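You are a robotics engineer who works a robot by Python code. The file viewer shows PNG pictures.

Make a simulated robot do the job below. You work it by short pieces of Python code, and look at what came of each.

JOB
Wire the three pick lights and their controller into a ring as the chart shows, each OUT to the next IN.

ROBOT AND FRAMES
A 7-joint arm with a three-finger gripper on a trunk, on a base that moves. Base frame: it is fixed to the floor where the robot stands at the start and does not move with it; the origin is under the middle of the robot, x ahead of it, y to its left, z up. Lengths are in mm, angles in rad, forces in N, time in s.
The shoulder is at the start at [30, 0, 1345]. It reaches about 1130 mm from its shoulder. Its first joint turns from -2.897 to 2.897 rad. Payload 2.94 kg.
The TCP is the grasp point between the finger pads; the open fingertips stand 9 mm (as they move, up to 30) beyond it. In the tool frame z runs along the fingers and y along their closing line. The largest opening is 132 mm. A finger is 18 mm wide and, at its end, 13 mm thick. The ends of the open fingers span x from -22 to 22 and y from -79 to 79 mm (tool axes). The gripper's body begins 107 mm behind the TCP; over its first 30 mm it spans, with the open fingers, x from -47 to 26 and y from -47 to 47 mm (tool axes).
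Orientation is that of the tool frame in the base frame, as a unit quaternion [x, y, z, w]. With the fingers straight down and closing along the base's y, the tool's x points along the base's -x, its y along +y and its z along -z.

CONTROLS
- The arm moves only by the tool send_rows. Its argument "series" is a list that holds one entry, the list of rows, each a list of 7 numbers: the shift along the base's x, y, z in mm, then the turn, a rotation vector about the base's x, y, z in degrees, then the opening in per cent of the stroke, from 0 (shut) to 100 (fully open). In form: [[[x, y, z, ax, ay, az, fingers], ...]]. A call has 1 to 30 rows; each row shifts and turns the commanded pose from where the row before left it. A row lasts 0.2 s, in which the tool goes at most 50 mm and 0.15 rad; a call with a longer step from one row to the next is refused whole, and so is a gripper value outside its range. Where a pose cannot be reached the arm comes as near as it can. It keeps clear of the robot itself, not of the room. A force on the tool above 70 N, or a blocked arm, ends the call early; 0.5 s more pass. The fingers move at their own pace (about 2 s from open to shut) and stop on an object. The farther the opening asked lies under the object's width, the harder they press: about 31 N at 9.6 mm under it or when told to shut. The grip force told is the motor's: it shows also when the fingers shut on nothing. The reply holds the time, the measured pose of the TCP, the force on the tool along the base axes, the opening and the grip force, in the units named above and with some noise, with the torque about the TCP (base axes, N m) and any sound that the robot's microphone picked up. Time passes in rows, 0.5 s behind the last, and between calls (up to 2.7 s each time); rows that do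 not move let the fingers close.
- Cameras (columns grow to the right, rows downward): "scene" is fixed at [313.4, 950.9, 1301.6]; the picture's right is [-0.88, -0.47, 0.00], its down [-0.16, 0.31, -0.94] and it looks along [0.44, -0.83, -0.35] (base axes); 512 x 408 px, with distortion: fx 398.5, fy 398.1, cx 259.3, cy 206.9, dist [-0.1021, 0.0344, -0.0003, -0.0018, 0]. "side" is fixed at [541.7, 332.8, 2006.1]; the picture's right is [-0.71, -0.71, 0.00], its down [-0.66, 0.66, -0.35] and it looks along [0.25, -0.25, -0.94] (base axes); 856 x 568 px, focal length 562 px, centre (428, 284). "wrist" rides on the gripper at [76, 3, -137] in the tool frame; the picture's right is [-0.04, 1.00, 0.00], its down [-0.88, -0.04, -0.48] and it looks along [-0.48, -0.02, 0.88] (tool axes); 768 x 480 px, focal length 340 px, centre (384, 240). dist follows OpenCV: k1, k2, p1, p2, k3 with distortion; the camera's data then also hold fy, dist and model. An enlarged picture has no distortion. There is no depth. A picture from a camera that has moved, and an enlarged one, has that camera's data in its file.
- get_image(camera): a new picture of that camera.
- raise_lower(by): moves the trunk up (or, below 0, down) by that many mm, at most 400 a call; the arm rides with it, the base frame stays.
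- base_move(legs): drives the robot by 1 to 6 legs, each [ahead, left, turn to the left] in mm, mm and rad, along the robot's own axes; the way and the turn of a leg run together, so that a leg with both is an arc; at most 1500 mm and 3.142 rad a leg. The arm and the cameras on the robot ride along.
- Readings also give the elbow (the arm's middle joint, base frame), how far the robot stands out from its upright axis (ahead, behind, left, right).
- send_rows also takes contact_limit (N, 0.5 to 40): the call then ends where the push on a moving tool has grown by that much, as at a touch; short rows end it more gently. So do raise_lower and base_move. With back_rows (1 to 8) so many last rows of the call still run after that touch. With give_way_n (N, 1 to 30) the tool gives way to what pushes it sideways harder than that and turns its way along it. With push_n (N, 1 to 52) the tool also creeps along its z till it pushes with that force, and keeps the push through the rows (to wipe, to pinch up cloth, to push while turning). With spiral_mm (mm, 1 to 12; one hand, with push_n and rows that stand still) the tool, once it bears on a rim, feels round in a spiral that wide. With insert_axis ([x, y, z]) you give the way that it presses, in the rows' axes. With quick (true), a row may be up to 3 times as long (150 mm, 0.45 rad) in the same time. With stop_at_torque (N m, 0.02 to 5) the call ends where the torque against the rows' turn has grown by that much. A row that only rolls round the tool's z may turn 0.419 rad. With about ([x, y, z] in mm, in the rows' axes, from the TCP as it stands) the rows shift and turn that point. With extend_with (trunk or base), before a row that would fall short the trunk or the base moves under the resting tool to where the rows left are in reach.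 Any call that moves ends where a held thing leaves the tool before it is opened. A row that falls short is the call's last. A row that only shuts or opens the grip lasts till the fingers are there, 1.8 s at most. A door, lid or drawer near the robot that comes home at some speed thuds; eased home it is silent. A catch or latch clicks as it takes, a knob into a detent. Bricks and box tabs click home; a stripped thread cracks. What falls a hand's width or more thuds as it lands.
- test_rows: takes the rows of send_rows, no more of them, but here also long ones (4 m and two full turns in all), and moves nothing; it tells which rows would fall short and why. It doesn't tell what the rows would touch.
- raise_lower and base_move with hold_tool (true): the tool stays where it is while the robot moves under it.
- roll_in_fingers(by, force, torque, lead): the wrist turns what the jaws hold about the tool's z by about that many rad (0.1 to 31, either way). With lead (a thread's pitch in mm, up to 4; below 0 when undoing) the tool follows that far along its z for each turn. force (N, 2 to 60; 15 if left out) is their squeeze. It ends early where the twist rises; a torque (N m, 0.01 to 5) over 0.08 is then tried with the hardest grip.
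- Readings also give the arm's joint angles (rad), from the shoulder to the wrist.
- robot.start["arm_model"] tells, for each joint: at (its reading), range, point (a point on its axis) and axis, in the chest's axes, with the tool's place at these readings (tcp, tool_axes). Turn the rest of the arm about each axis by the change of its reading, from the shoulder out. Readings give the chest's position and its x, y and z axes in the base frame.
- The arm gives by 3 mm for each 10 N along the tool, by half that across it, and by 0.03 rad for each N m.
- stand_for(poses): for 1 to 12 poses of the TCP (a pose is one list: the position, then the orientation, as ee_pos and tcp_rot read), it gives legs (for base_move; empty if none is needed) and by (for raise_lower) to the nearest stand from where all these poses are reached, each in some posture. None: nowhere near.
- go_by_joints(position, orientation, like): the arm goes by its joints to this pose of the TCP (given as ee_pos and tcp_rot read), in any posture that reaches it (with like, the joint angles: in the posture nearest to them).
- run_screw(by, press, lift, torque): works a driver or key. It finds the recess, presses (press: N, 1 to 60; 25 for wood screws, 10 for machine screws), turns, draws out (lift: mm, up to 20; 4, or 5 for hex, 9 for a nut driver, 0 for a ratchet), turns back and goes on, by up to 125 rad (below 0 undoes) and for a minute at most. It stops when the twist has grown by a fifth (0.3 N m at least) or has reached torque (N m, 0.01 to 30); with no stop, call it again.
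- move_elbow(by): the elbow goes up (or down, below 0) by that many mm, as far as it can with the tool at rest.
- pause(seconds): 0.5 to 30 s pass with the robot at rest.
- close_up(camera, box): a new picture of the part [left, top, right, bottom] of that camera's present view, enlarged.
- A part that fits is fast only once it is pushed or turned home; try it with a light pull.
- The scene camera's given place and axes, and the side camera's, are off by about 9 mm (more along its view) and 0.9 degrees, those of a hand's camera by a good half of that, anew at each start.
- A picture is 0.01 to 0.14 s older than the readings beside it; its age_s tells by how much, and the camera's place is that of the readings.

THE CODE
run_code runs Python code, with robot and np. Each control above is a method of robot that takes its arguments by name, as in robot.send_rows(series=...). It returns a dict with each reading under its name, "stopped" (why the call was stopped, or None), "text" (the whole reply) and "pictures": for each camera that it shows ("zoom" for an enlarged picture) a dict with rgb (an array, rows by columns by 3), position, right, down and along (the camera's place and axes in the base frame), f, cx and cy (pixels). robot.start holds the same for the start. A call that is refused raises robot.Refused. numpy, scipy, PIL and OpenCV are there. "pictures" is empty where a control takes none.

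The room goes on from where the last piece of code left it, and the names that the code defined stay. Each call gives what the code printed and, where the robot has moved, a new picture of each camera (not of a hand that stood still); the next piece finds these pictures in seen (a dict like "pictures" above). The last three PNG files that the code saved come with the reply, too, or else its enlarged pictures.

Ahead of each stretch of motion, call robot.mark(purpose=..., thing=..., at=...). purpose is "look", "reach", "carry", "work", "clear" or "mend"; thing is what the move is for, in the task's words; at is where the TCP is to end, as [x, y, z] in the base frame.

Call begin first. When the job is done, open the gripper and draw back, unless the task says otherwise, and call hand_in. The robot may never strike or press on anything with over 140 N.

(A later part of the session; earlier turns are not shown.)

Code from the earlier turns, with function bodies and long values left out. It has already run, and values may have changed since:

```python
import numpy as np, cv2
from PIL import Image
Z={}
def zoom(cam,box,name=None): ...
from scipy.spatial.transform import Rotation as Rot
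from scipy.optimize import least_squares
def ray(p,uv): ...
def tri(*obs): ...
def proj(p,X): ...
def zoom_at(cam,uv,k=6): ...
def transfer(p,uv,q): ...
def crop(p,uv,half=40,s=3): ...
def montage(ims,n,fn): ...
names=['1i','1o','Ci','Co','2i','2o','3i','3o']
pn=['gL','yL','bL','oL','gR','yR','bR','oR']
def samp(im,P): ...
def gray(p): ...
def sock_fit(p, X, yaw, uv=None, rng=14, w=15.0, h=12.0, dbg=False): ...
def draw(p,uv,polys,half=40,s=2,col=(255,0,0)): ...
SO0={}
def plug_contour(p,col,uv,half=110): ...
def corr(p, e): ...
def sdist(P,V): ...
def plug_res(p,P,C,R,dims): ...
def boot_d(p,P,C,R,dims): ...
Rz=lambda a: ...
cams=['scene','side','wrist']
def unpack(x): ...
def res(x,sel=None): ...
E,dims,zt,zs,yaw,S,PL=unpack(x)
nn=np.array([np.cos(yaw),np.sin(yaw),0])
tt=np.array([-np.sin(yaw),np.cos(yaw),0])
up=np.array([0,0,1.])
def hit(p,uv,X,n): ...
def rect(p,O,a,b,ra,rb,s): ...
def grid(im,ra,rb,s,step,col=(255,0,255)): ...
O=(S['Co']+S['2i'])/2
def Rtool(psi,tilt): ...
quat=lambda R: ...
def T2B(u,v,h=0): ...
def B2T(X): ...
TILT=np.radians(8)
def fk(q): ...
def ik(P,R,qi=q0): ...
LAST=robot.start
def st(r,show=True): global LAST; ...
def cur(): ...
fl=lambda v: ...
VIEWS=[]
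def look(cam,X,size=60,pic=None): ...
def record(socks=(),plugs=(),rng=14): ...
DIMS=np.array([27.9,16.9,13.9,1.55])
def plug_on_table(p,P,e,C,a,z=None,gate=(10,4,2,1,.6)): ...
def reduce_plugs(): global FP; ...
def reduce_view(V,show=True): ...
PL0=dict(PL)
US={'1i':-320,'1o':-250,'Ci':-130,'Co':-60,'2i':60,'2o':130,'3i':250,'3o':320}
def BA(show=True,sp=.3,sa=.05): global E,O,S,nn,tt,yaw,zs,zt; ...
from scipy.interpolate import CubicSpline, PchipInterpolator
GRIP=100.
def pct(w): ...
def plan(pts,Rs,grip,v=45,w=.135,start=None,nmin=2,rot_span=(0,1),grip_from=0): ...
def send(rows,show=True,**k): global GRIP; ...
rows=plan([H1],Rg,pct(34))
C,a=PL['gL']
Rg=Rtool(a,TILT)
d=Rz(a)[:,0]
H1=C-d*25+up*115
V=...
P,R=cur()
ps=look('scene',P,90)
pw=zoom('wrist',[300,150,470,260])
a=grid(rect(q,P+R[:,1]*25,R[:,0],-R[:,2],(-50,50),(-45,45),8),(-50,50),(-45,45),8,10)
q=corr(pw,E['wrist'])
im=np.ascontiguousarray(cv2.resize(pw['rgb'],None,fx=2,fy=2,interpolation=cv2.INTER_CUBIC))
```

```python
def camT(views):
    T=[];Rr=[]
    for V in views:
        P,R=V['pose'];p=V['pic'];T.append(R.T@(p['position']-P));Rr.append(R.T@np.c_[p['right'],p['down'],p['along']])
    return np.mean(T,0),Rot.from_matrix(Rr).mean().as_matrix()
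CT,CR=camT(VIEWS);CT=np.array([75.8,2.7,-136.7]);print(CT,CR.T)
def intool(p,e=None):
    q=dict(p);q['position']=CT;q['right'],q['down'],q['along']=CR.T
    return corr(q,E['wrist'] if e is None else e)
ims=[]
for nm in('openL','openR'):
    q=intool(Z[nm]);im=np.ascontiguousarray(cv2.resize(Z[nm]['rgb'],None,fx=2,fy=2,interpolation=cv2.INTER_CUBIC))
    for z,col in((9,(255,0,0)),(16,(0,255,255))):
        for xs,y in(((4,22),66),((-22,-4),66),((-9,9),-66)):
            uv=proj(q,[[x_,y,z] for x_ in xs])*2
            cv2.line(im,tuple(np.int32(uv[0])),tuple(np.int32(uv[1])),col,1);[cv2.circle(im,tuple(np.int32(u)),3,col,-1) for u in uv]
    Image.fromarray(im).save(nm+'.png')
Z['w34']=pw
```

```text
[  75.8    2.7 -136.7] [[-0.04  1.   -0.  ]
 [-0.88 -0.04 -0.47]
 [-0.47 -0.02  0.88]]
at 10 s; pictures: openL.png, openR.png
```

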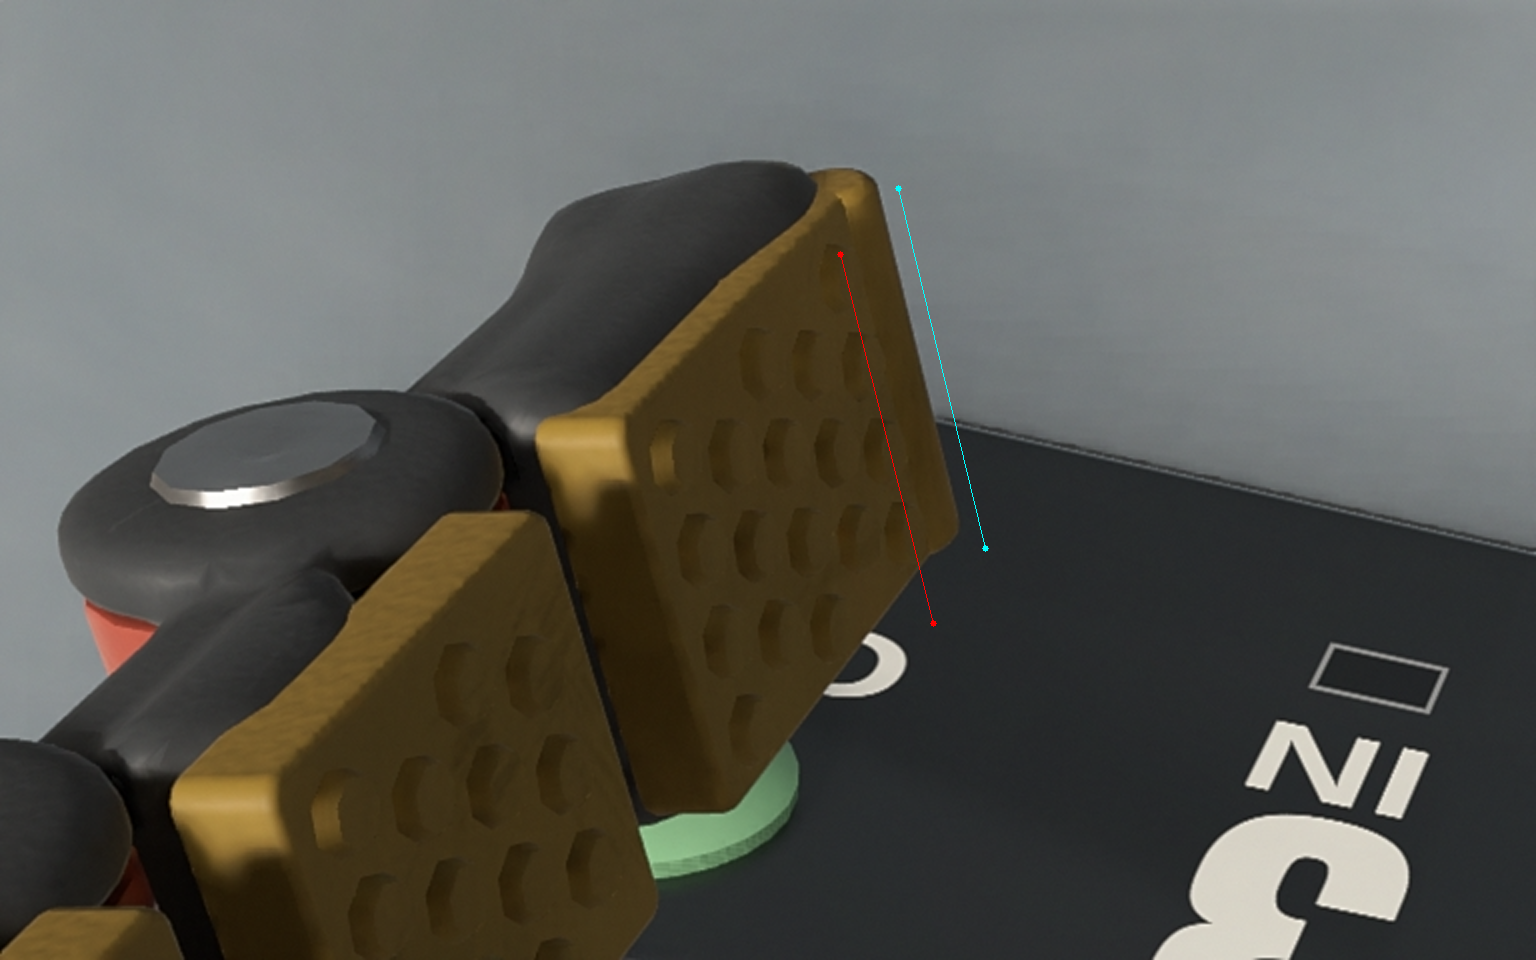

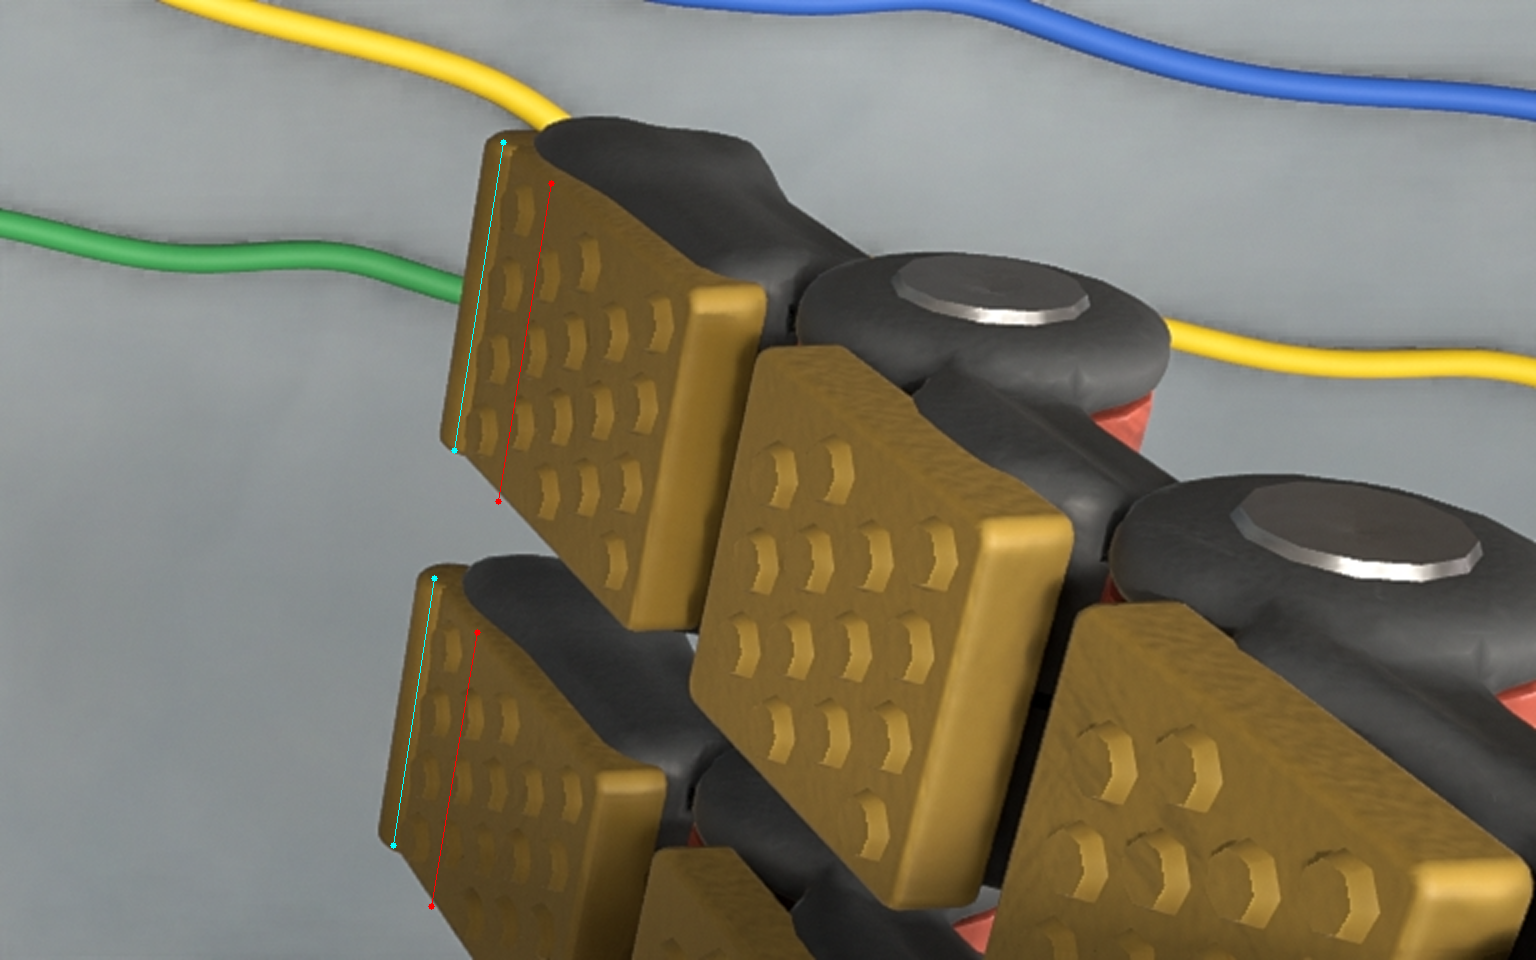

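```python
FO=[('openL',(874,168),(9,-66.05,9)),('openL',(963,541),(-9,-66.05,9)),('openR',(488,130),(22,66.05,9)),('openR',(438,446),(4,66.05,9)),('openR',(419,564),(-4,66.05,9)),('openR',(376,843),(-22,66.05,9))]
F34=[((473,366),(9,-1)),((497,640),(-9,-1)),((1023,141),(22,1)),((1022,431),(4,1)),((1022,536),(-4,1)),((1021,788),(-22,1))]
def fres(e): return np.concatenate([proj(intool(Z[n],e),X)[0]-np.array(uv)/2 for n,uv,X in FO])
def f(v):
    e=np.r_[v[:3],E['wrist'][3:]]
    return np.r_[fres(e),np.concatenate([proj(intool(Z['w34'],e),[X[0],X[1]*v[4]+v[5],v[3]])[0]-np.array(uv)/2 for uv,X in F34])]
o=least_squares(f,[0,0,0,30,17.25,0]);print(o.x,o.fun)
import inspect
def BA(show=True,sp=.5,sa=.06):
    global E,zt,zs,yaw,S,nn,tt,O
    x0=np.r_[np.concatenate([E[c] for c in cams]),O[:2],zt,zs,yaw,1,np.concatenate([PL0[n][0][:2] for n in pn]),np.concatenate([V.get('e',np.zeros(6)) for V in VIEWS])]
    def un(x):
        E={c:x[6*i:6*i+6] for i,c in enumerate(cams)};t=np.array([-np.sin(x[22]),np.cos(x[22]),0])
        S={n:np.r_[x[18:20],x[21]]-t*US[n]*x[23] for n in names};P={n:np.r_[x[24+2*i:26+2*i],x[20]+7] for i,n in enumerate(pn)}
        return E,S,P
    def f(x):
        E,S,P=un(x);r=[]
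        for (cam,n),(p,c,Q) in SO0.items():
            if cam!='wrist':r.append((proj(corr(p,E[cam]),S[n])[0]-c)/.3)
        for (cam,n),(p,c,a) in FP.items():r.append((proj(corr(p,E[cam]),P[n])[0]-c)/.5)
        for i,V in enumerate(VIEWS):
            ev=x[40+6*i:46+6*i];e=E['wrist']+ev
            for n,(p,c,Q) in V['sock'].items():r.append((proj(corr(p,e),S[n])[0]-c)/.4)
            for n,(p,c,a) in V.get('pc',{}).items():r.append((proj(corr(p,e),P[n])[0]-c)/.8)
            r.append(ev/np.array([sp]*3+[sa]*3)/(3 if i==0 else 1))
        for c in cams: r.append(E[c]/(np.array([5,5,9,.5,.5,.5])*(.6 if c=='wrist' else 1)))
        r.append([(x[23]-1)/.001]);r.append(fres(E['wrist'])/3)
        return np.concatenate(r)
    o=least_squares(f,x0,x_scale='jac',max_nfev=30);x=o.x
    E,S,P=un(x);zt,zs,yaw=x[20:23];O=np.r_[x[18:20],zt]
    nn=np.array([np.cos(yaw),np.sin(yaw),0]);tt=np.array([-np.sin(yaw),np.cos(yaw),0])
    for n in pn:
        if PL[n] is PL0[n]: PL[n]=PL0[n]=(P[n],PL0[n][1])
        else: PL0[n]=(P[n],PL0[n][1])
    sd_=np.sqrt(np.diag(np.linalg.inv(o.jac.T@o.jac)))
    for i,V in enumerate(VIEWS):V['e']=x[40+6*i:46+6*i]
    if show:
        print('cost',round(o.cost,1),len(o.fun),E,'\n sd wrist',sd_[12:18],'O',O,'zs',round(zs,2),'yaw',np.degrees(yaw).round(3),'scale',round(x[23],4),'sd',sd_[18:22])
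        for V in VIEWS:print('  ',V['e'])
BA()
o=least_squares(f,[0,0,0,30,17.25,0]);print(o.x,o.fun)
reduce_view(VIEWS[-1]);print(PL['gL'])
```

```text
[ 1.5   7.59 -7.32 29.86 17.18 -0.03] [-0.33  3.94 -0.87 -2.38 -0.63  0.81  0.63 -2.69  0.32  2.12  1.25 -3.5   0.12  2.24 -0.19 -4.5  -0.22  2.25  0.07 -2.67 -0.01  3.13  0.31  0.31]
cost 21.9 183 {'scene': array([ 0.59, -1.52,  9.01, -0.05, -0.26,  0.29]), 'side': array([-1.68,  0.68, -3.88,  0.87,  0.51,  0.13]), 'wrist': array([ 1.38,  7.52, -7.26,  0.35, -0.12, -0.42])} 
 sd wrist [0.22 0.29 0.32 0.09 0.05 0.06] O [879.06  31.46 848.16] zs 887.83 yaw -16.673 scale 0.9993 sd [0.54 0.39 0.58 0.58]
   [ 1.42 -0.71  0.74  0.11  0.03 -0.01]
   [-0.05  0.25 -0.12 -0.    0.   -0.01]
   [-0.53 -0.39  0.12  0.03 -0.04  0.01]
   [ 0.    0.46  0.13 -0.03  0.   -0.02]
[ 1.41  7.54 -7.33 29.84 17.18 -0.05] [-0.26  2.73 -1.05 -3.52 -0.28  1.65  0.7  -1.93  0.28  2.85  0.97 -2.85  0.21  1.97 -0.3  -4.75  0.04  2.39  0.11 -2.54 -0.07  3.26  0.05  0.43]
gL [-0.27 -0.71  0.  ] 0.16 0.1 -0.07
oL [-0.13 -0.6   0.  ] 0.06 0.111 0.04
(array([899.16, 529.8 , 855.16]), np.float64(1.252714172549746))
at 10 s; pictures: none, as the robot has not moved
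```

```python
def cur():
    p=robot.get_image(camera='wrist')['pictures']['wrist'];A=np.c_[p['right'],p['down'],p['along']];U,_,Vt=np.linalg.svd(A)
    R=U@Vt@CR.T;return p['position']-R@CT,R
def read(): return np.array(LAST['ee_pos'],float),Rot.from_quat(LAST['tcp_rot']).as_matrix()
def grasp_pose(C,a): return np.r_[C[:2],zt]-Rz(a)[:,0]*13.1+up*33.8,Rtool(a,TILT)
def err(P,R):
    p,r=cur();print('  err',p-P,np.degrees(Rot.from_matrix(r@R.T).as_rotvec()),' read-cam',read()[0]-p)
p,Pc=VIEWS[-1]['plug']['gL'];C,a,_,_=plug_on_table(p,Pc,E['wrist'],*PL['gL'])
G,Rg=grasp_pose(C,a);print(G)
robot.mark(purpose='reach',thing="green lead's left plug",at=fl(G))
r=send(plan([G+up*40,G+up*5],Rg,pct(34),v=25));err(G+up*5,Rg)
V=record([],['gL','oL']);reduce_view(V)
```

```text
[894.83 516.63 881.96]
time: 11.1 | ee_pos: [895.2, 518.9, 885.7] | tcp_rot: [-0.587, 0.806, 0.043, 0.058] | wrist_force: [0.1, -0.1, 0.4] | moment: [0.02, -0.01, 0.02] | gripper_width: 34.5 | finger_force: 0.1 | joint angles: [-0.367, 0.688, 0.517, 1.215, 0.192, 0.632, -1.042] | joints allow a turn about the tool's z of: [4.014, -1.92]
  err [ 1.35  0.35 -0.02] [ 0.36 -0.17  0.15]  read-cam [-0.98  1.92 -1.24]
gL [0.67 0.01 0.  ] 0.05 0.111 -0.04
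oL [ 0.75 -0.02  0.  ] 0.18 0.144 0.14
at 11 s; pictures: scene, wrist, side, m.png
```

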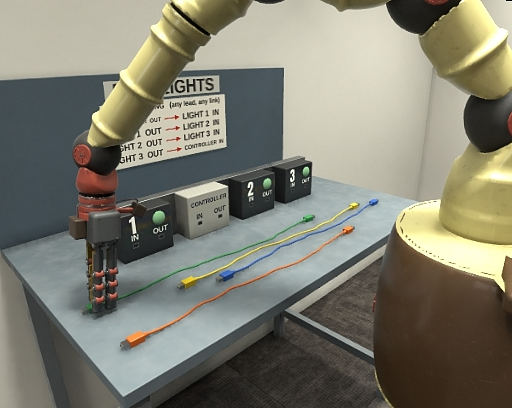

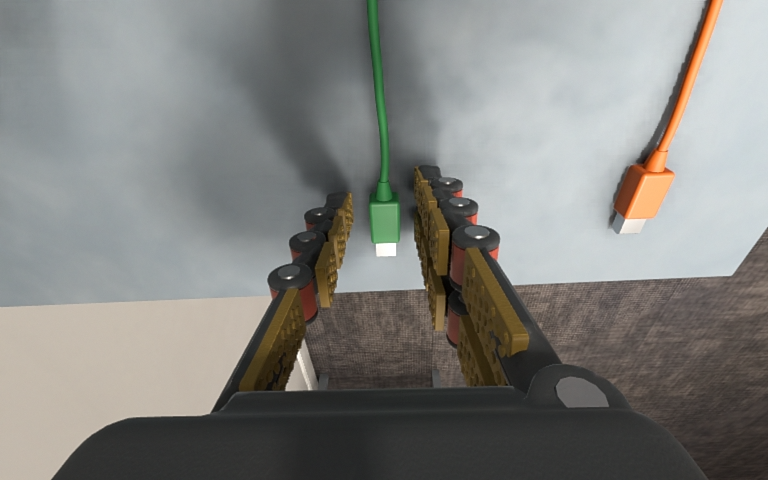

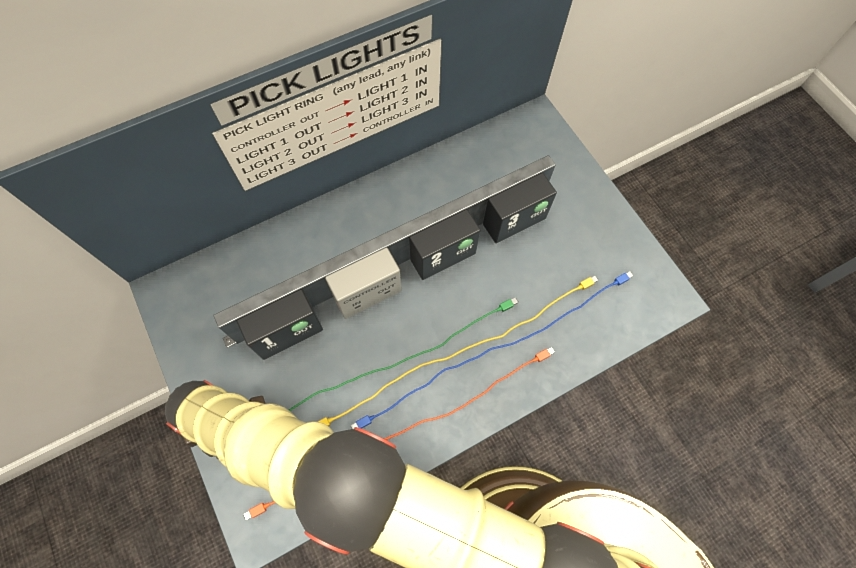

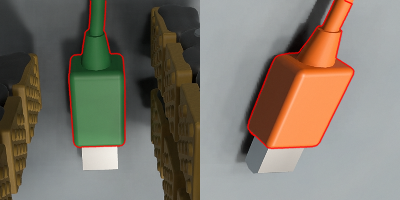

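```python
BA()
p,Pc=VIEWS[-1]['plug']['gL'];C,a,_,_=plug_on_table(p,Pc,E['wrist'],*PL['gL'])
G,Rg=grasp_pose(C,a);print(G,G-cur()[0])
rows=plan([G],Rg,pct(26),v=4)+[[0,0,0,0,0,0,0]]
r=send(rows);err(G,Rg)
P,R=cur()
pw=zoom('wrist',[300,150,470,270]);ps=look('scene',C,70)
```

```text
cost 22.2 193 {'scene': array([ 0.19, -1.42,  8.91, -0.04, -0.24,  0.3 ]), 'side': array([-1.81,  0.7 , -3.98,  0.87,  0.51,  0.15]), 'wrist': array([ 1.43,  7.48, -7.27,  0.34, -0.13, -0.4 ])} 
 sd wrist [0.21 0.29 0.32 0.09 0.05 0.06] O [879.24  31.42 848.08] zs 887.79 yaw -16.69 scale 0.9994 sd [0.5  0.35 0.52 0.53]
   [ 1.46 -0.76  0.73  0.11  0.03 -0.01]
   [-0.03  0.26 -0.11 -0.    0.   -0.01]
   [-0.52 -0.36  0.16  0.03 -0.03  0.01]
   [-0.21  0.52  0.18 -0.04 -0.01 -0.02]
   [ 0.25 -0.09 -0.1   0.01  0.02  0.  ]
[895.76 517.42 881.88] [-0.42  0.44 -5.06]
time: 12.4 | ee_pos: [895.9, 519.4, 881.3] | tcp_rot: [-0.587, 0.807, 0.042, 0.054] | wrist_force: [-0.1, 0.7, 0.8] | moment: [0.0, -0.04, 0.01] | gripper_width: 17.3 | finger_force: 31.0 | joint angles: [-0.368, 0.702, 0.515, 1.206, 0.187, 0.639, -1.035] | joints allow a turn about the tool's z of: [4.014, -1.92]
  err [-0.74  1.03 -0.09] [0.08 0.2  0.25]  read-cam [ 0.89  0.95 -0.49]
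at 12 s; pictures: scene, wrist, side, 115_zoom.png, 117_zoom.png
```

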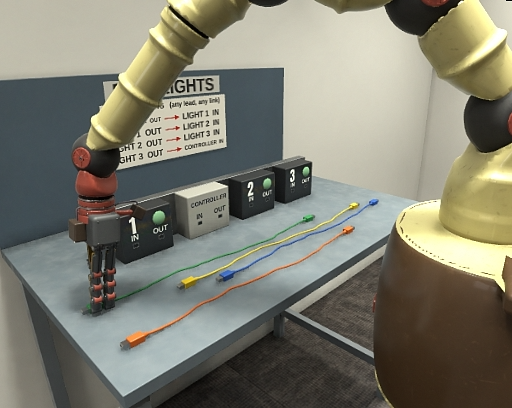

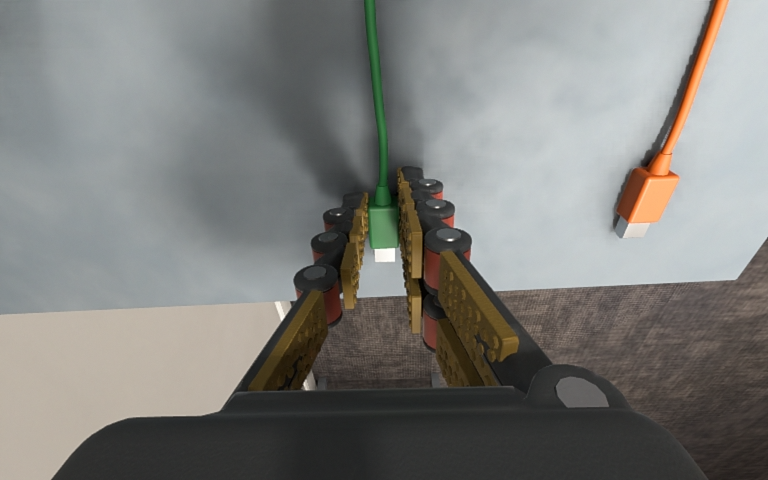

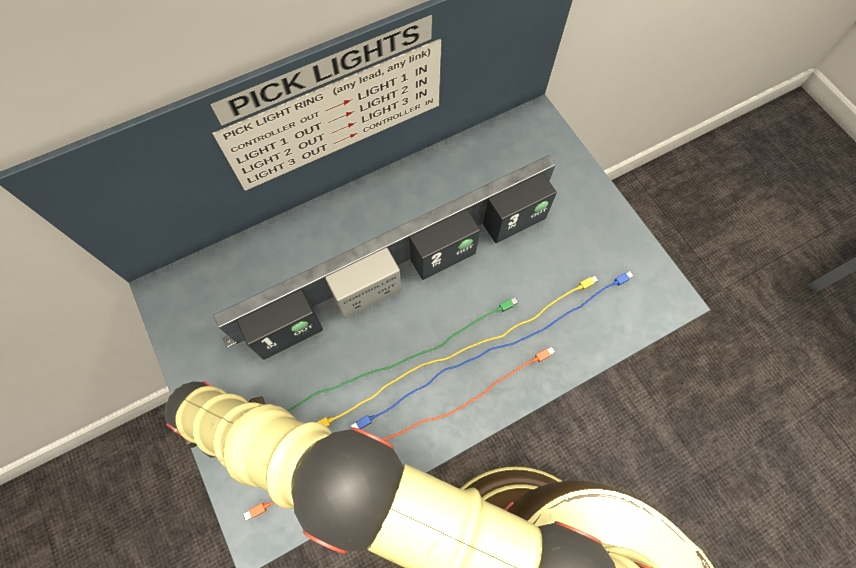

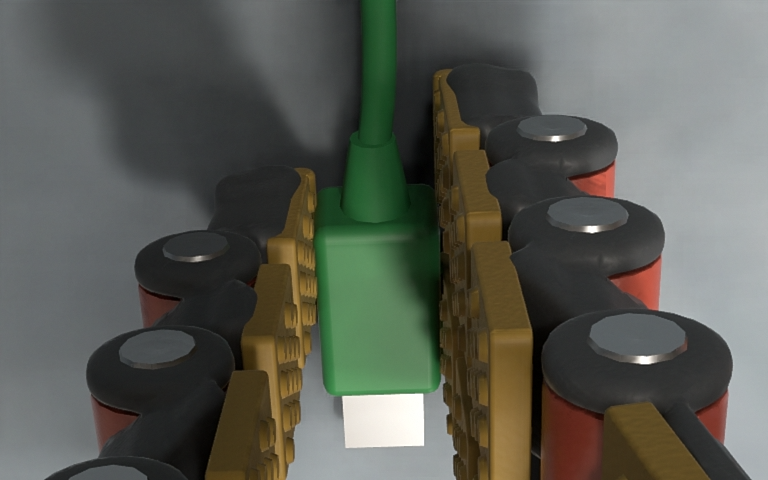

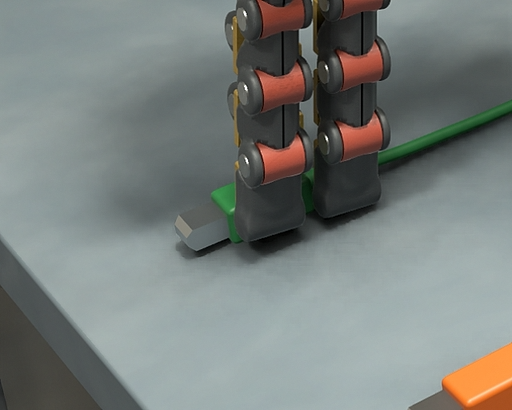

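```python
HB=[310,180,460,290]
def inhand_table(col,C,a):
    P,R=cur();p=zoom('wrist',HB);q=corr(p,E['wrist']);uv=proj(q,C)[0]
    Pc=plug_contour(p,col,uv,300);C2,a2,e,b=plug_on_table(p,Pc,E['wrist'],C,a)
    Ct,Rt=R.T@(C2-P),R.T@Rz(a2)
    print('in hand',Ct,'fwd',((C2-P)@Rz(a2)[:,0]).round(2),'rot',np.degrees(Rot.from_matrix(Rtool(0,TILT)@Rt).as_rotvec()),'fit',round(e,3),round(b,2))
    return Ct,Rt,p
Ct,Rt,REF=inhand_table('g',C,a);Z['ref_gL']=REF;HAND0=(Ct,Rt)
TIP=27.
def sock_pose(Sx,gap,Ct,Rt,yw=None):
    R=Rz(yaw if yw is None else yw)@Rt.T
    return Sx-nn*(gap+TIP)-R@Ct,R
Pp,Rp=sock_pose(S['Ci'],12,Ct,Rt);print(B2T(cur()[0]),B2T(Pp))
rows=plan([T2B(-468,-116,65),T2B(-435,-92,105),T2B(-320,-78,115),T2B(-175,-74,90),Pp],Rp,0,v=32,rot_span=(.06,.9))
print(len(rows),robot.test_rows(series=[rows])['text'])
robot.mark(purpose='carry',thing="green lead's left plug to CONTROLLER IN",at=fl(Pp))
r=send(rows);err(Pp,Rp)
pw=zoom('wrist',[300,170,470,310]);ps=look('scene',S['Ci']-nn*25,90)
```

```text
in hand [-9.37 -0.23 28.3 ] fwd 13.22 rot [-0.22  0.01 -0.54] fit 0.166 -0.19
[-471.04 -124.77   33.71] [-129.93  -52.22   66.42]
18 every row is in reach
time: 17.1 | ee_pos: [866.7, 173.4, 914.3] | tcp_rot: [0.14, 0.988, -0.011, 0.068] | wrist_force: [-0.4, -0.4, -0.5] | moment: [0.0, -0.01, 0.01] | gripper_width: 17.3 | finger_force: 30.8 | joint angles: [0.096, 0.44, 0.613, 1.497, -0.058, 0.454, 0.237] | joints allow a turn about the tool's z of: [2.793, -3.142]
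  err [0.24 0.48 0.76] [-0.37  0.13 -0.02]  read-cam [-0.08  2.05 -0.96]
at 18 s; pictures: scene, wrist, side, 120_zoom.png, 126_zoom.png, 128_zoom.png
```

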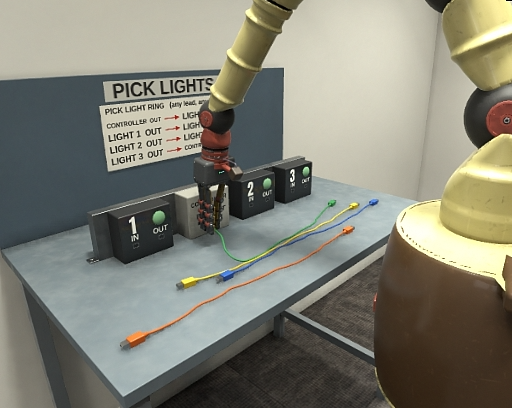

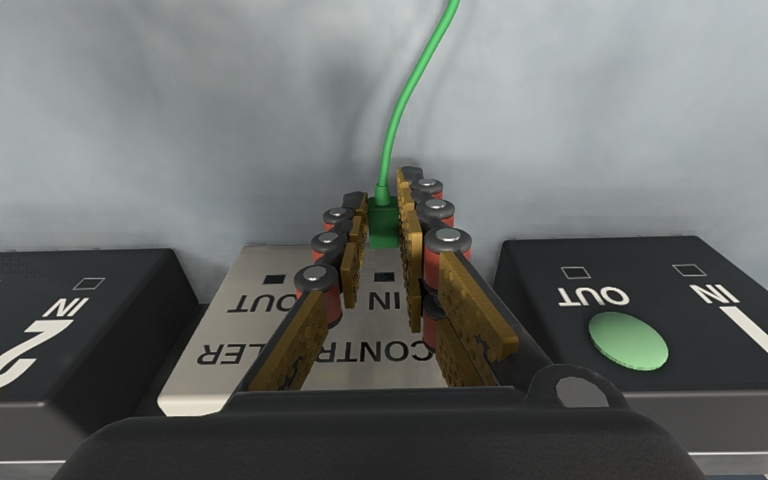

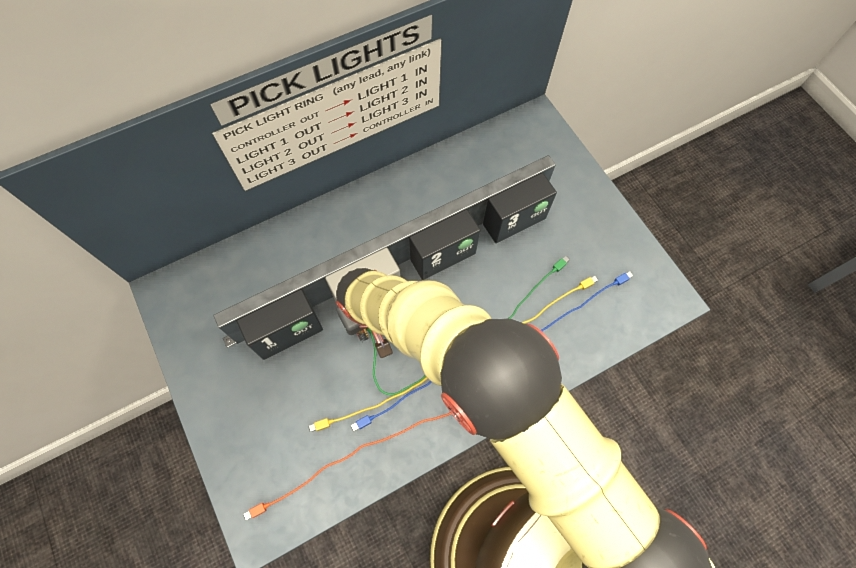

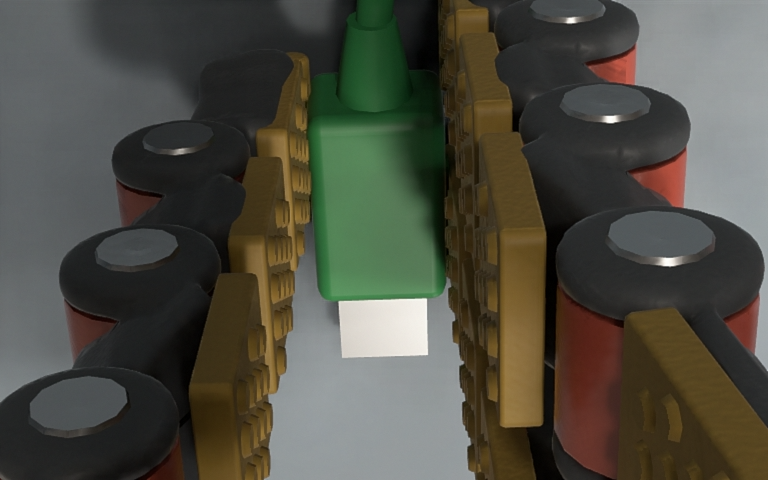

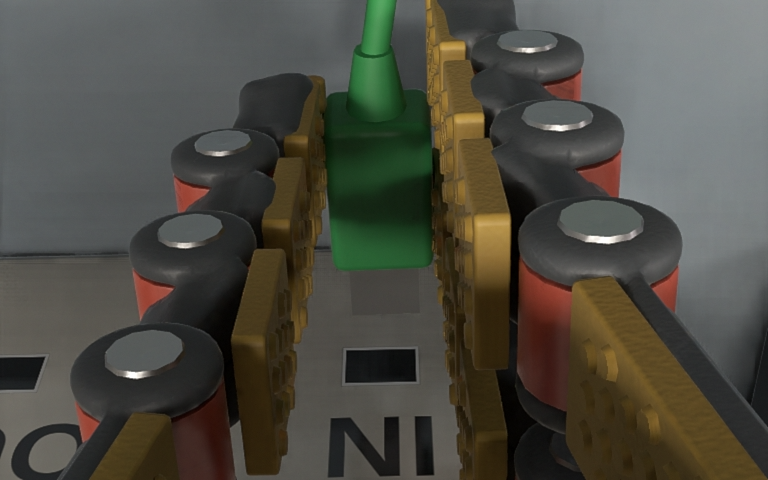

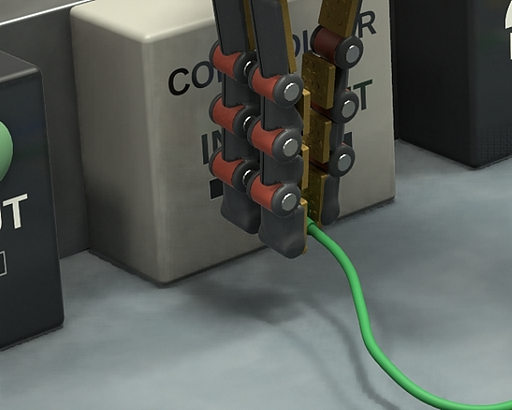

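```python
V=record(['2i','Co','Ci','1o','1i'],[],rng=22);BA()
def inhand_fit(col,Ct,Rt,show=True):
    p=zoom('wrist',HB);q=intool(p);Pc=plug_contour(p,col,proj(q,Ct)[0],300)
    d,k=plug_res(q,Pc,Ct,Rt,DIMS);s=(boot_d(q,Pc,Ct,Rt,DIMS)>k*.5)&(np.abs(d)<k*1.5)
    def f(v):
        return np.r_[(plug_res(q,Pc[s],Ct+Rt@v[:3],Rt@Rot.from_rotvec(np.radians(v[3:6])).as_matrix(),DIMS)[0]/k-v[6])/.4,v/[1,1,.5,1,2,2,.2]]
    o=least_squares(f,np.zeros(7),loss='soft_l1',f_scale=.5);print('shift in hand',o.x)
    return p
pn_=inhand_fit('g',Ct,Rt)
def edges(p):
    g=np.log(p['rgb'].astype(np.float32)+12);g=cv2.GaussianBlur(g,(0,0),1)
    return np.clip(np.hypot(cv2.Sobel(g,cv2.CV_32F,1,0),cv2.Sobel(g,cv2.CV_32F,0,1)).max(2)*500,0,255)
def compare(a,b,fn='m2.png'):
    ea,eb=edges(a),edges(b);im=np.dstack([ea,eb,eb]).astype(np.uint8)
    im=np.hstack([x_[:,270:490] for x_ in (a['rgb'],b['rgb'],im)])
    Image.fromarray(cv2.resize(im,None,fx=2,fy=2,interpolation=cv2.INTER_CUBIC)).save(fn)
compare(REF,pn_)
def offs(n,V,Ct,Rt):
    # plug tip against socket, as this view sees it: [left, ahead, up]
    P,R=V['pose'];p,c,Q=V['sock'][n];q=corr(p,E['wrist']+V['e']);q0=corr(p,E['wrist'])
    A=np.c_[q['right'],q['down'],q['along']];A0=np.c_[q0['right'],q0['down'],q0['along']];M=A@A0.T
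    X=hit(q,c,S[n],nn);tip=q['position']+M@(P+R@(Ct+Rt[:,0]*TIP)-q0['position'])
    d=tip-X;rv=Rot.from_matrix(M@R@Rt@Rz(yaw).T).as_rotvec()
    print('tip-socket left,ahead,up',np.array([d@tt,d@nn,d@up]),'rot about ahead,left,up',np.degrees([rv@nn,rv@tt,rv@up]),'sock resid',X-S[n])
    return d,rv
d,rv=offs('Ci',V,Ct,Rt)
a1=zoom_at('scene',(330,204));a2=zoom_at('side',(560,264))
Image.fromarray(np.hstack([a1['rgb'][:400],a2['rgb'][84:484,128:728]])).save('m3.png')
```

```text
2i [-2.41  0.2 ] 0.83
Co [-2.07  0.11] 0.9
Ci [-1.99  1.1 ] 0.91
1o [-3.03  1.03] 1.0
1i [-4.08  1.47] 0.79
cost 23.5 209 {'scene': array([ 0.1 , -1.54,  8.94, -0.05, -0.24,  0.3 ]), 'side': array([-1.79,  0.54, -3.97,  0.87,  0.51,  0.16]), 'wrist': array([ 1.39,  7.5 , -7.29,  0.35, -0.12, -0.4 ])} 
 sd wrist [0.18 0.27 0.31 0.08 0.04 0.05] O [879.22  31.36 848.11] zs 887.8 yaw -16.698 scale 0.9994 sd [0.42 0.3  0.47 0.46]
   [ 1.48 -0.73  0.72  0.11  0.02  0.  ]
   [-0.06  0.26 -0.1  -0.   -0.01  0.  ]
   [-0.54 -0.36  0.16  0.03 -0.04  0.02]
   [-0.25  0.51  0.19 -0.04 -0.02 -0.02]
   [ 0.23 -0.1  -0.1   0.01  0.01  0.  ]
   [ 0.05 -0.06 -0.07  0.    0.02 -0.02]
shift in hand [ 0.13 -0.02 -0.13 -1.13  1.04 -0.06 -0.15]
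tip-socket left,ahead,up [  0.77 -12.95  -1.23] rot about ahead,left,up [-0.3   0.08 -0.06] sock resid [0.   0.01 0.06]
at 18 s; pictures: m.png, m2.png, m3.png
```

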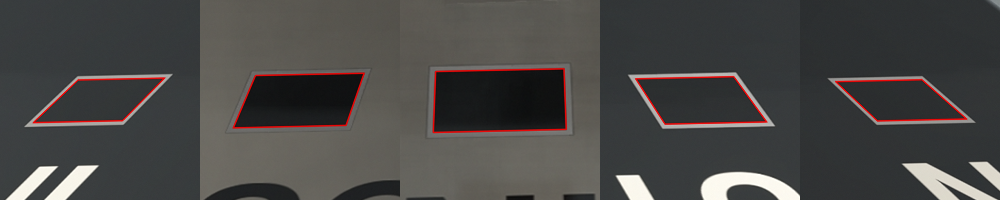

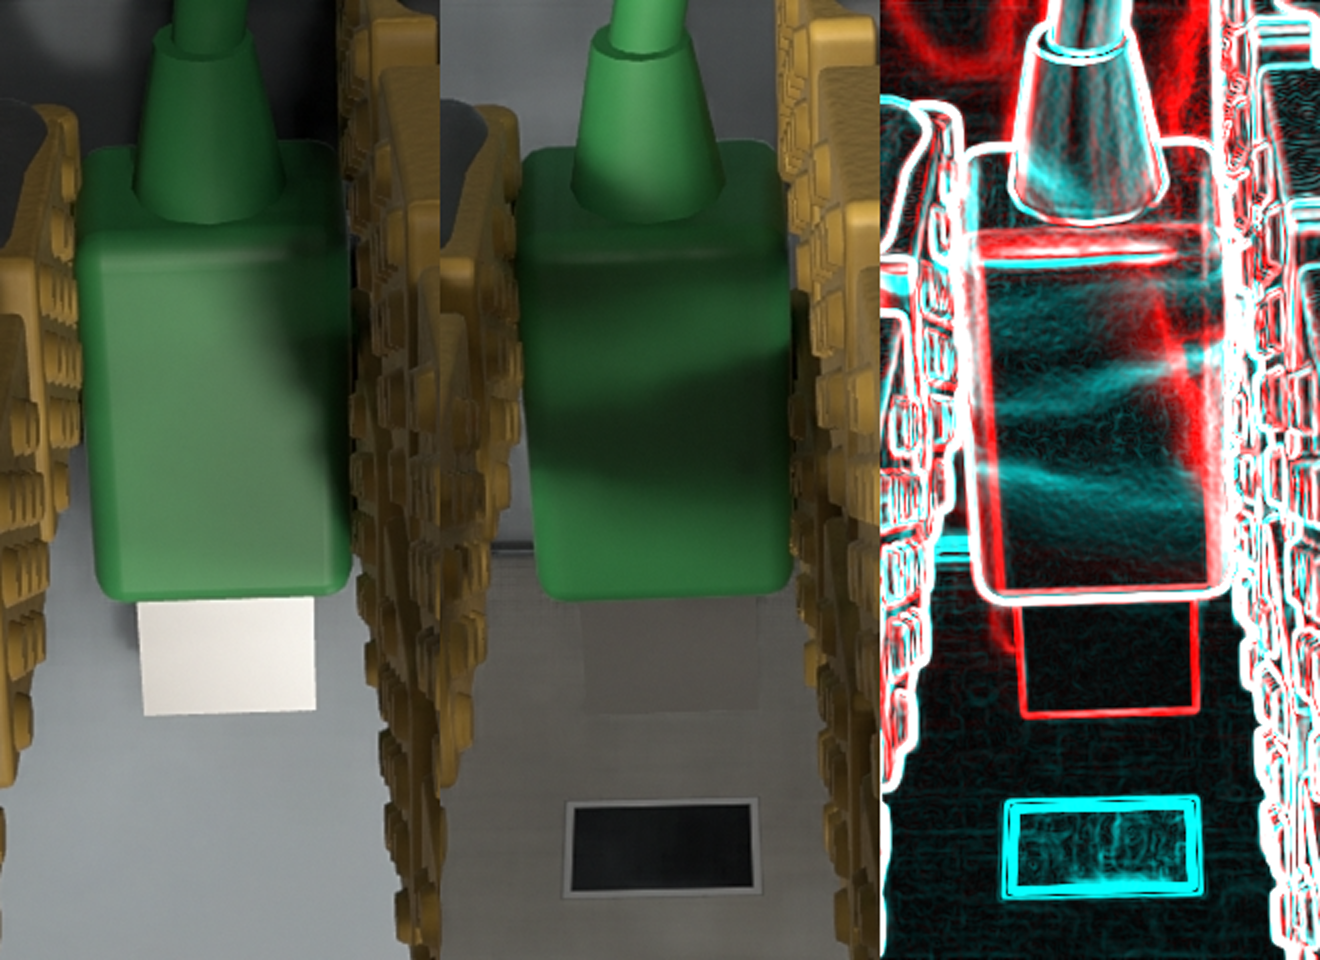

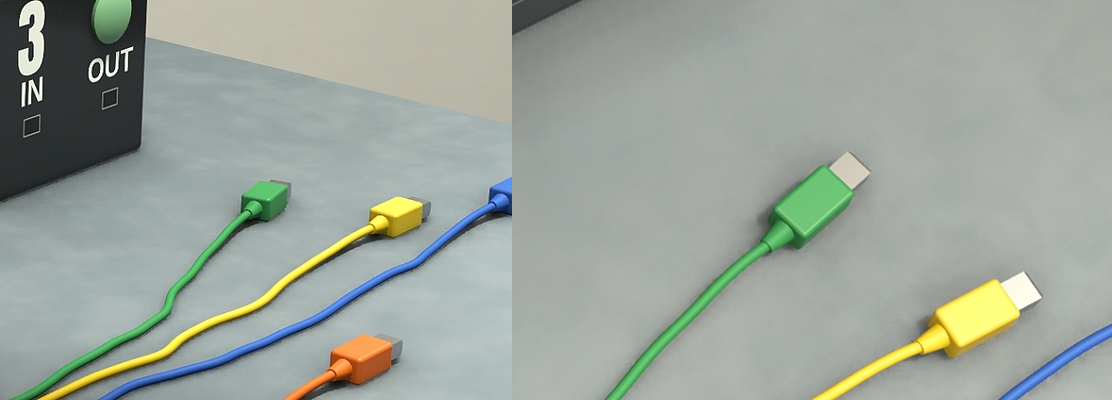

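```python
def solve_view(V,sp=.5,sa=.06):
    def f(ev): return np.concatenate([(proj(corr(p,E['wrist']+ev),S[n])[0]-c)/.4 for n,(p,c,Q) in V['sock'].items()]+[ev/np.array([sp]*3+[sa]*3)])
    o=least_squares(f,np.zeros(6));V['e']=o.x;print('view e',o.x,'cost',round(o.cost,2))
def offs(n,V,Ct,Rt):
    P,R=V['pose'];p=V['pic'];q=corr(p,E['wrist']+V['e']);q0=corr(p,E['wrist'])
    A=np.c_[q['right'],q['down'],q['along']];A0=np.c_[q0['right'],q0['down'],q0['along']];M=A@A0.T
    tip=q['position']+M@(P+R@(Ct+Rt[:,0]*TIP)-q0['position'])
    d=tip-S[n];rv=Rot.from_matrix(M@R@Rt@Rz(yaw).T).as_rotvec()
    print('tip-socket left,ahead,up',np.array([d@tt,d@nn,d@up]),'rot about ahead,left,up',np.degrees([rv@nn,rv@tt,rv@up]))
    return d,rv
def row(d,rv=(0,0,0),g=None): return [*map(float,d),*map(float,np.degrees(rv)),float(GRIP if g is None else g)]
robot.mark(purpose='work',thing="green lead's plug into CONTROLLER IN",at=fl(cur()[0]-d+nn*13))
m=-d-nn*2
r=send([row(m/3,-rv/3)]*3)
V=record(['2i','Co','1o','1i'],[],rng=10);VIEWS.pop();solve_view(V);d,rv=offs('Ci',V,Ct,Rt)
compare(REF,zoom('wrist',HB))
```

```text
time: 18.6 | ee_pos: [877.3, 167.8, 914.0] | tcp_rot: [0.142, 0.988, -0.003, 0.068] | wrist_force: [-1.1, 0.2, 0.3] | moment: [0.04, 0.01, -0.01] | gripper_width: 17.3 | finger_force: 31.3 | joint angles: [0.108, 0.461, 0.6, 1.471, -0.024, 0.468, 0.197] | joints allow a turn about the tool's z of: [2.793, -3.142]
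2i [-6.3   8.72] 0.1
Co [3.06 5.61] 0.15
1o [ 7.01 12.  ] 0.13
1i [ 8.8 11.9] 0.15
view e [-1.04 -0.73  0.78  0.05  0.13 -0.09] cost 54.76
tip-socket left,ahead,up [-0.98 -1.23 -0.08] rot about ahead,left,up [0.47 0.03 0.09]
at 19 s; pictures: scene, wrist, side, m.png, m2.png
```

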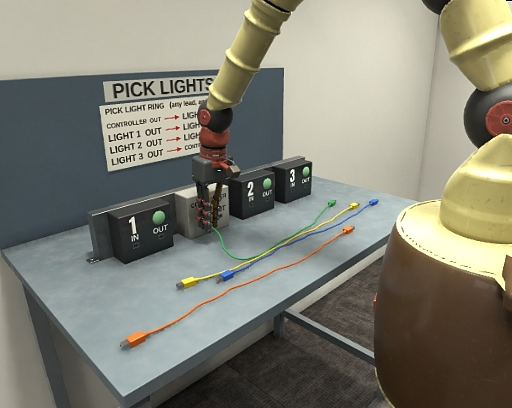

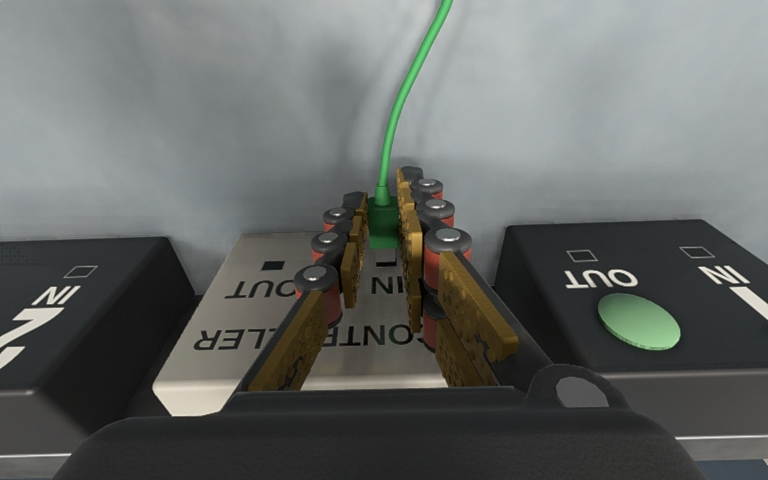

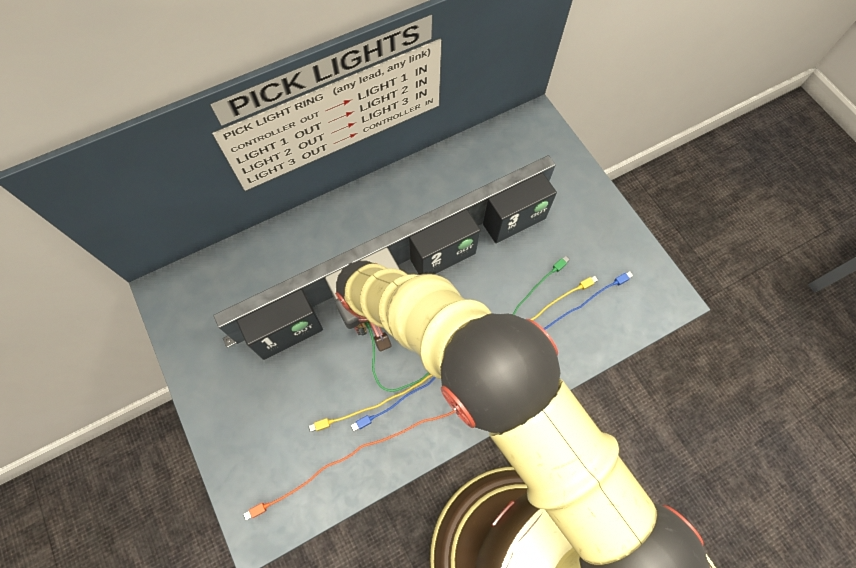

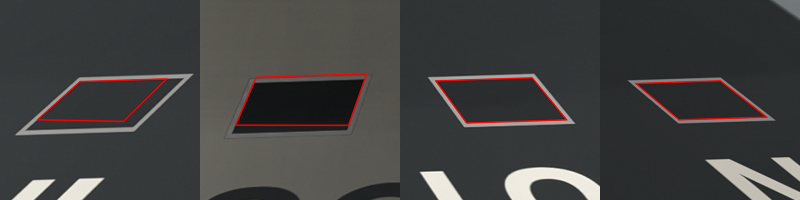

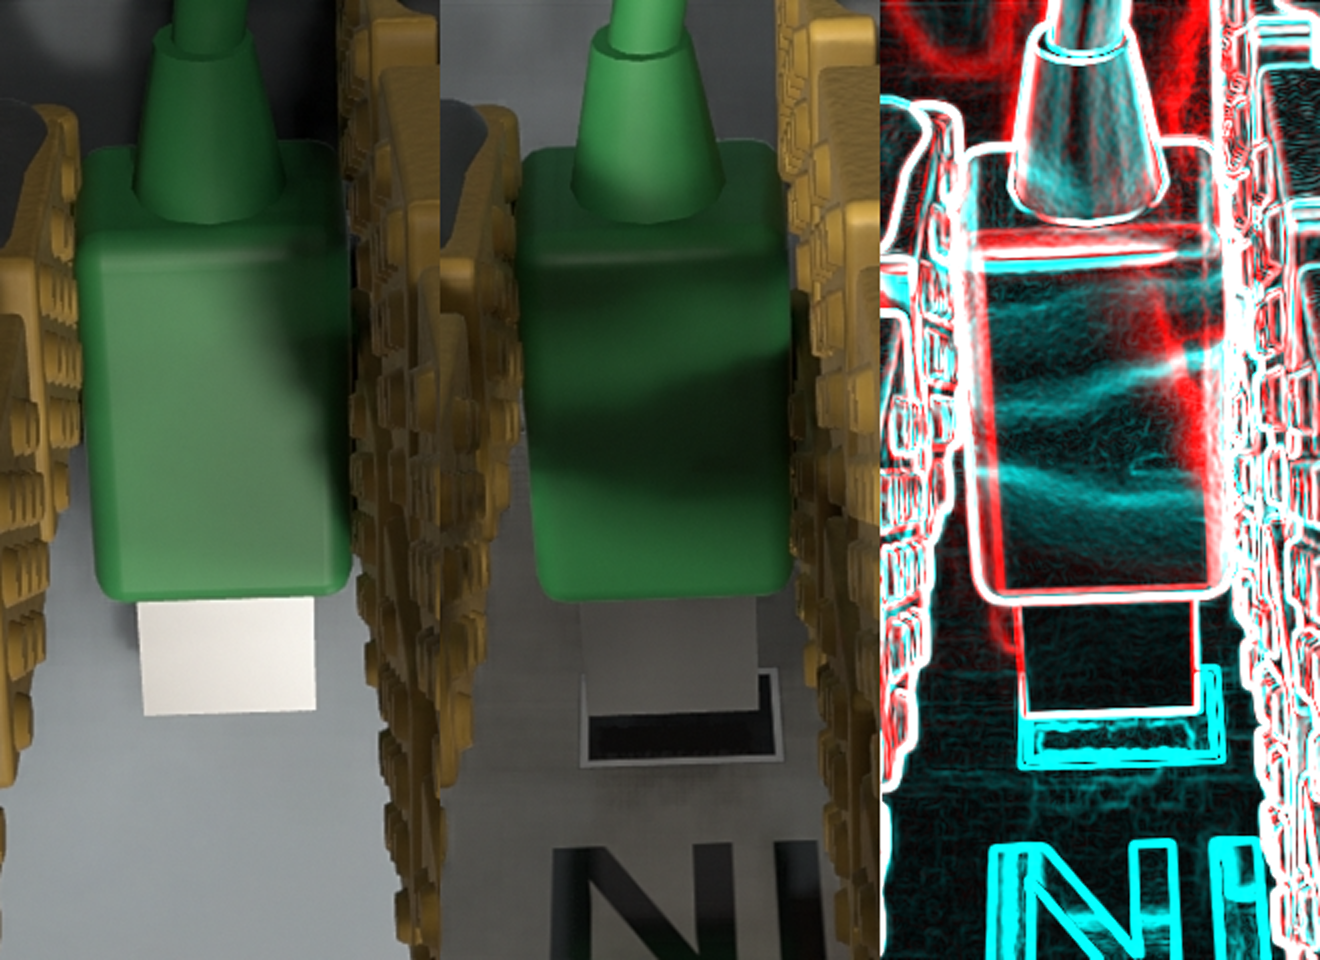

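```python
V=record(['2i','Co','1o','1i'],[],rng=30);VIEWS.pop();solve_view(V);d,rv=offs('Ci',V,Ct,Rt);print(V['pose'][0],V['pic']['age_s'])
```

```text
2i [ 0.82 13.31] 0.71
Co [ 2.58 12.41] 0.73
1o [ 7.05 12.  ] 0.92
1i [ 8.81 11.89] 0.83
view e [-0.33 -1.05  0.44  0.06 -0.03  0.02] cost 3.94
tip-socket left,ahead,up [-0.86 -1.7  -0.01] rot about ahead,left,up [ 0.41  0.05 -0.09]
[876.93 167.04 915.6 ] 0.042
at 19 s; pictures: m.png
```

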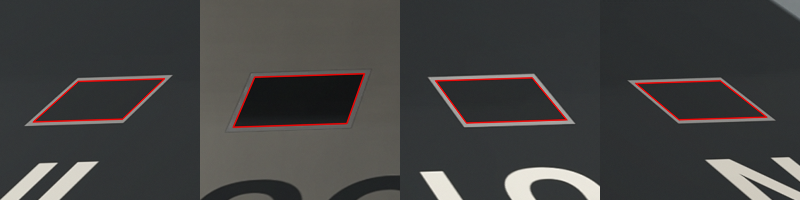

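```python
def F():
    f=np.array(LAST['wrist_force']);return np.array([f@tt,f@nn,f@up])
rows=[row(tt*.7+nn*1.2)]+[row(nn*1.8)]*5+[row(nn*1.0)]*7
r=send(rows,contact_limit=15);print('F left,ahead,up',F())
V=record(['2i','Co','1o','1i'],[],rng=30);VIEWS.pop();solve_view(V,1,.15);d,rv=offs('Ci',V,Ct,Rt)
compare(REF,zoom('wrist',HB))
```

```text
time: 21.4 | ee_pos: [887.0, 164.8, 915.4] | tcp_rot: [0.143, 0.988, -0.005, 0.062] | wrist_force: [-11.6, 4.3, 0.7] | moment: [0.09, 0.24, 0.0] | gripper_width: 17.3 | finger_force: 30.2 | joint angles: [0.112, 0.499, 0.579, 1.426, -0.023, 0.51, 0.194] | joints allow a turn about the tool's z of: [2.793, -3.142]
F left,ahead,up [  0.79 -12.35   0.7 ]
2i [12.84  0.55] 0.73
Co [ 9.   -1.06] 0.92
1o [ 6.65 -2.5 ] 0.83
1i [ 6.71 -3.01] 0.81
view e [-0.51  0.1  -0.33 -0.01 -0.07  0.06] cost 1.04
tip-socket left,ahead,up [-0.1   9.6  -0.26] rot about ahead,left,up [ 0.28  0.88 -0.13]
at 21 s; pictures: scene, wrist, side, m.png, m2.png
```

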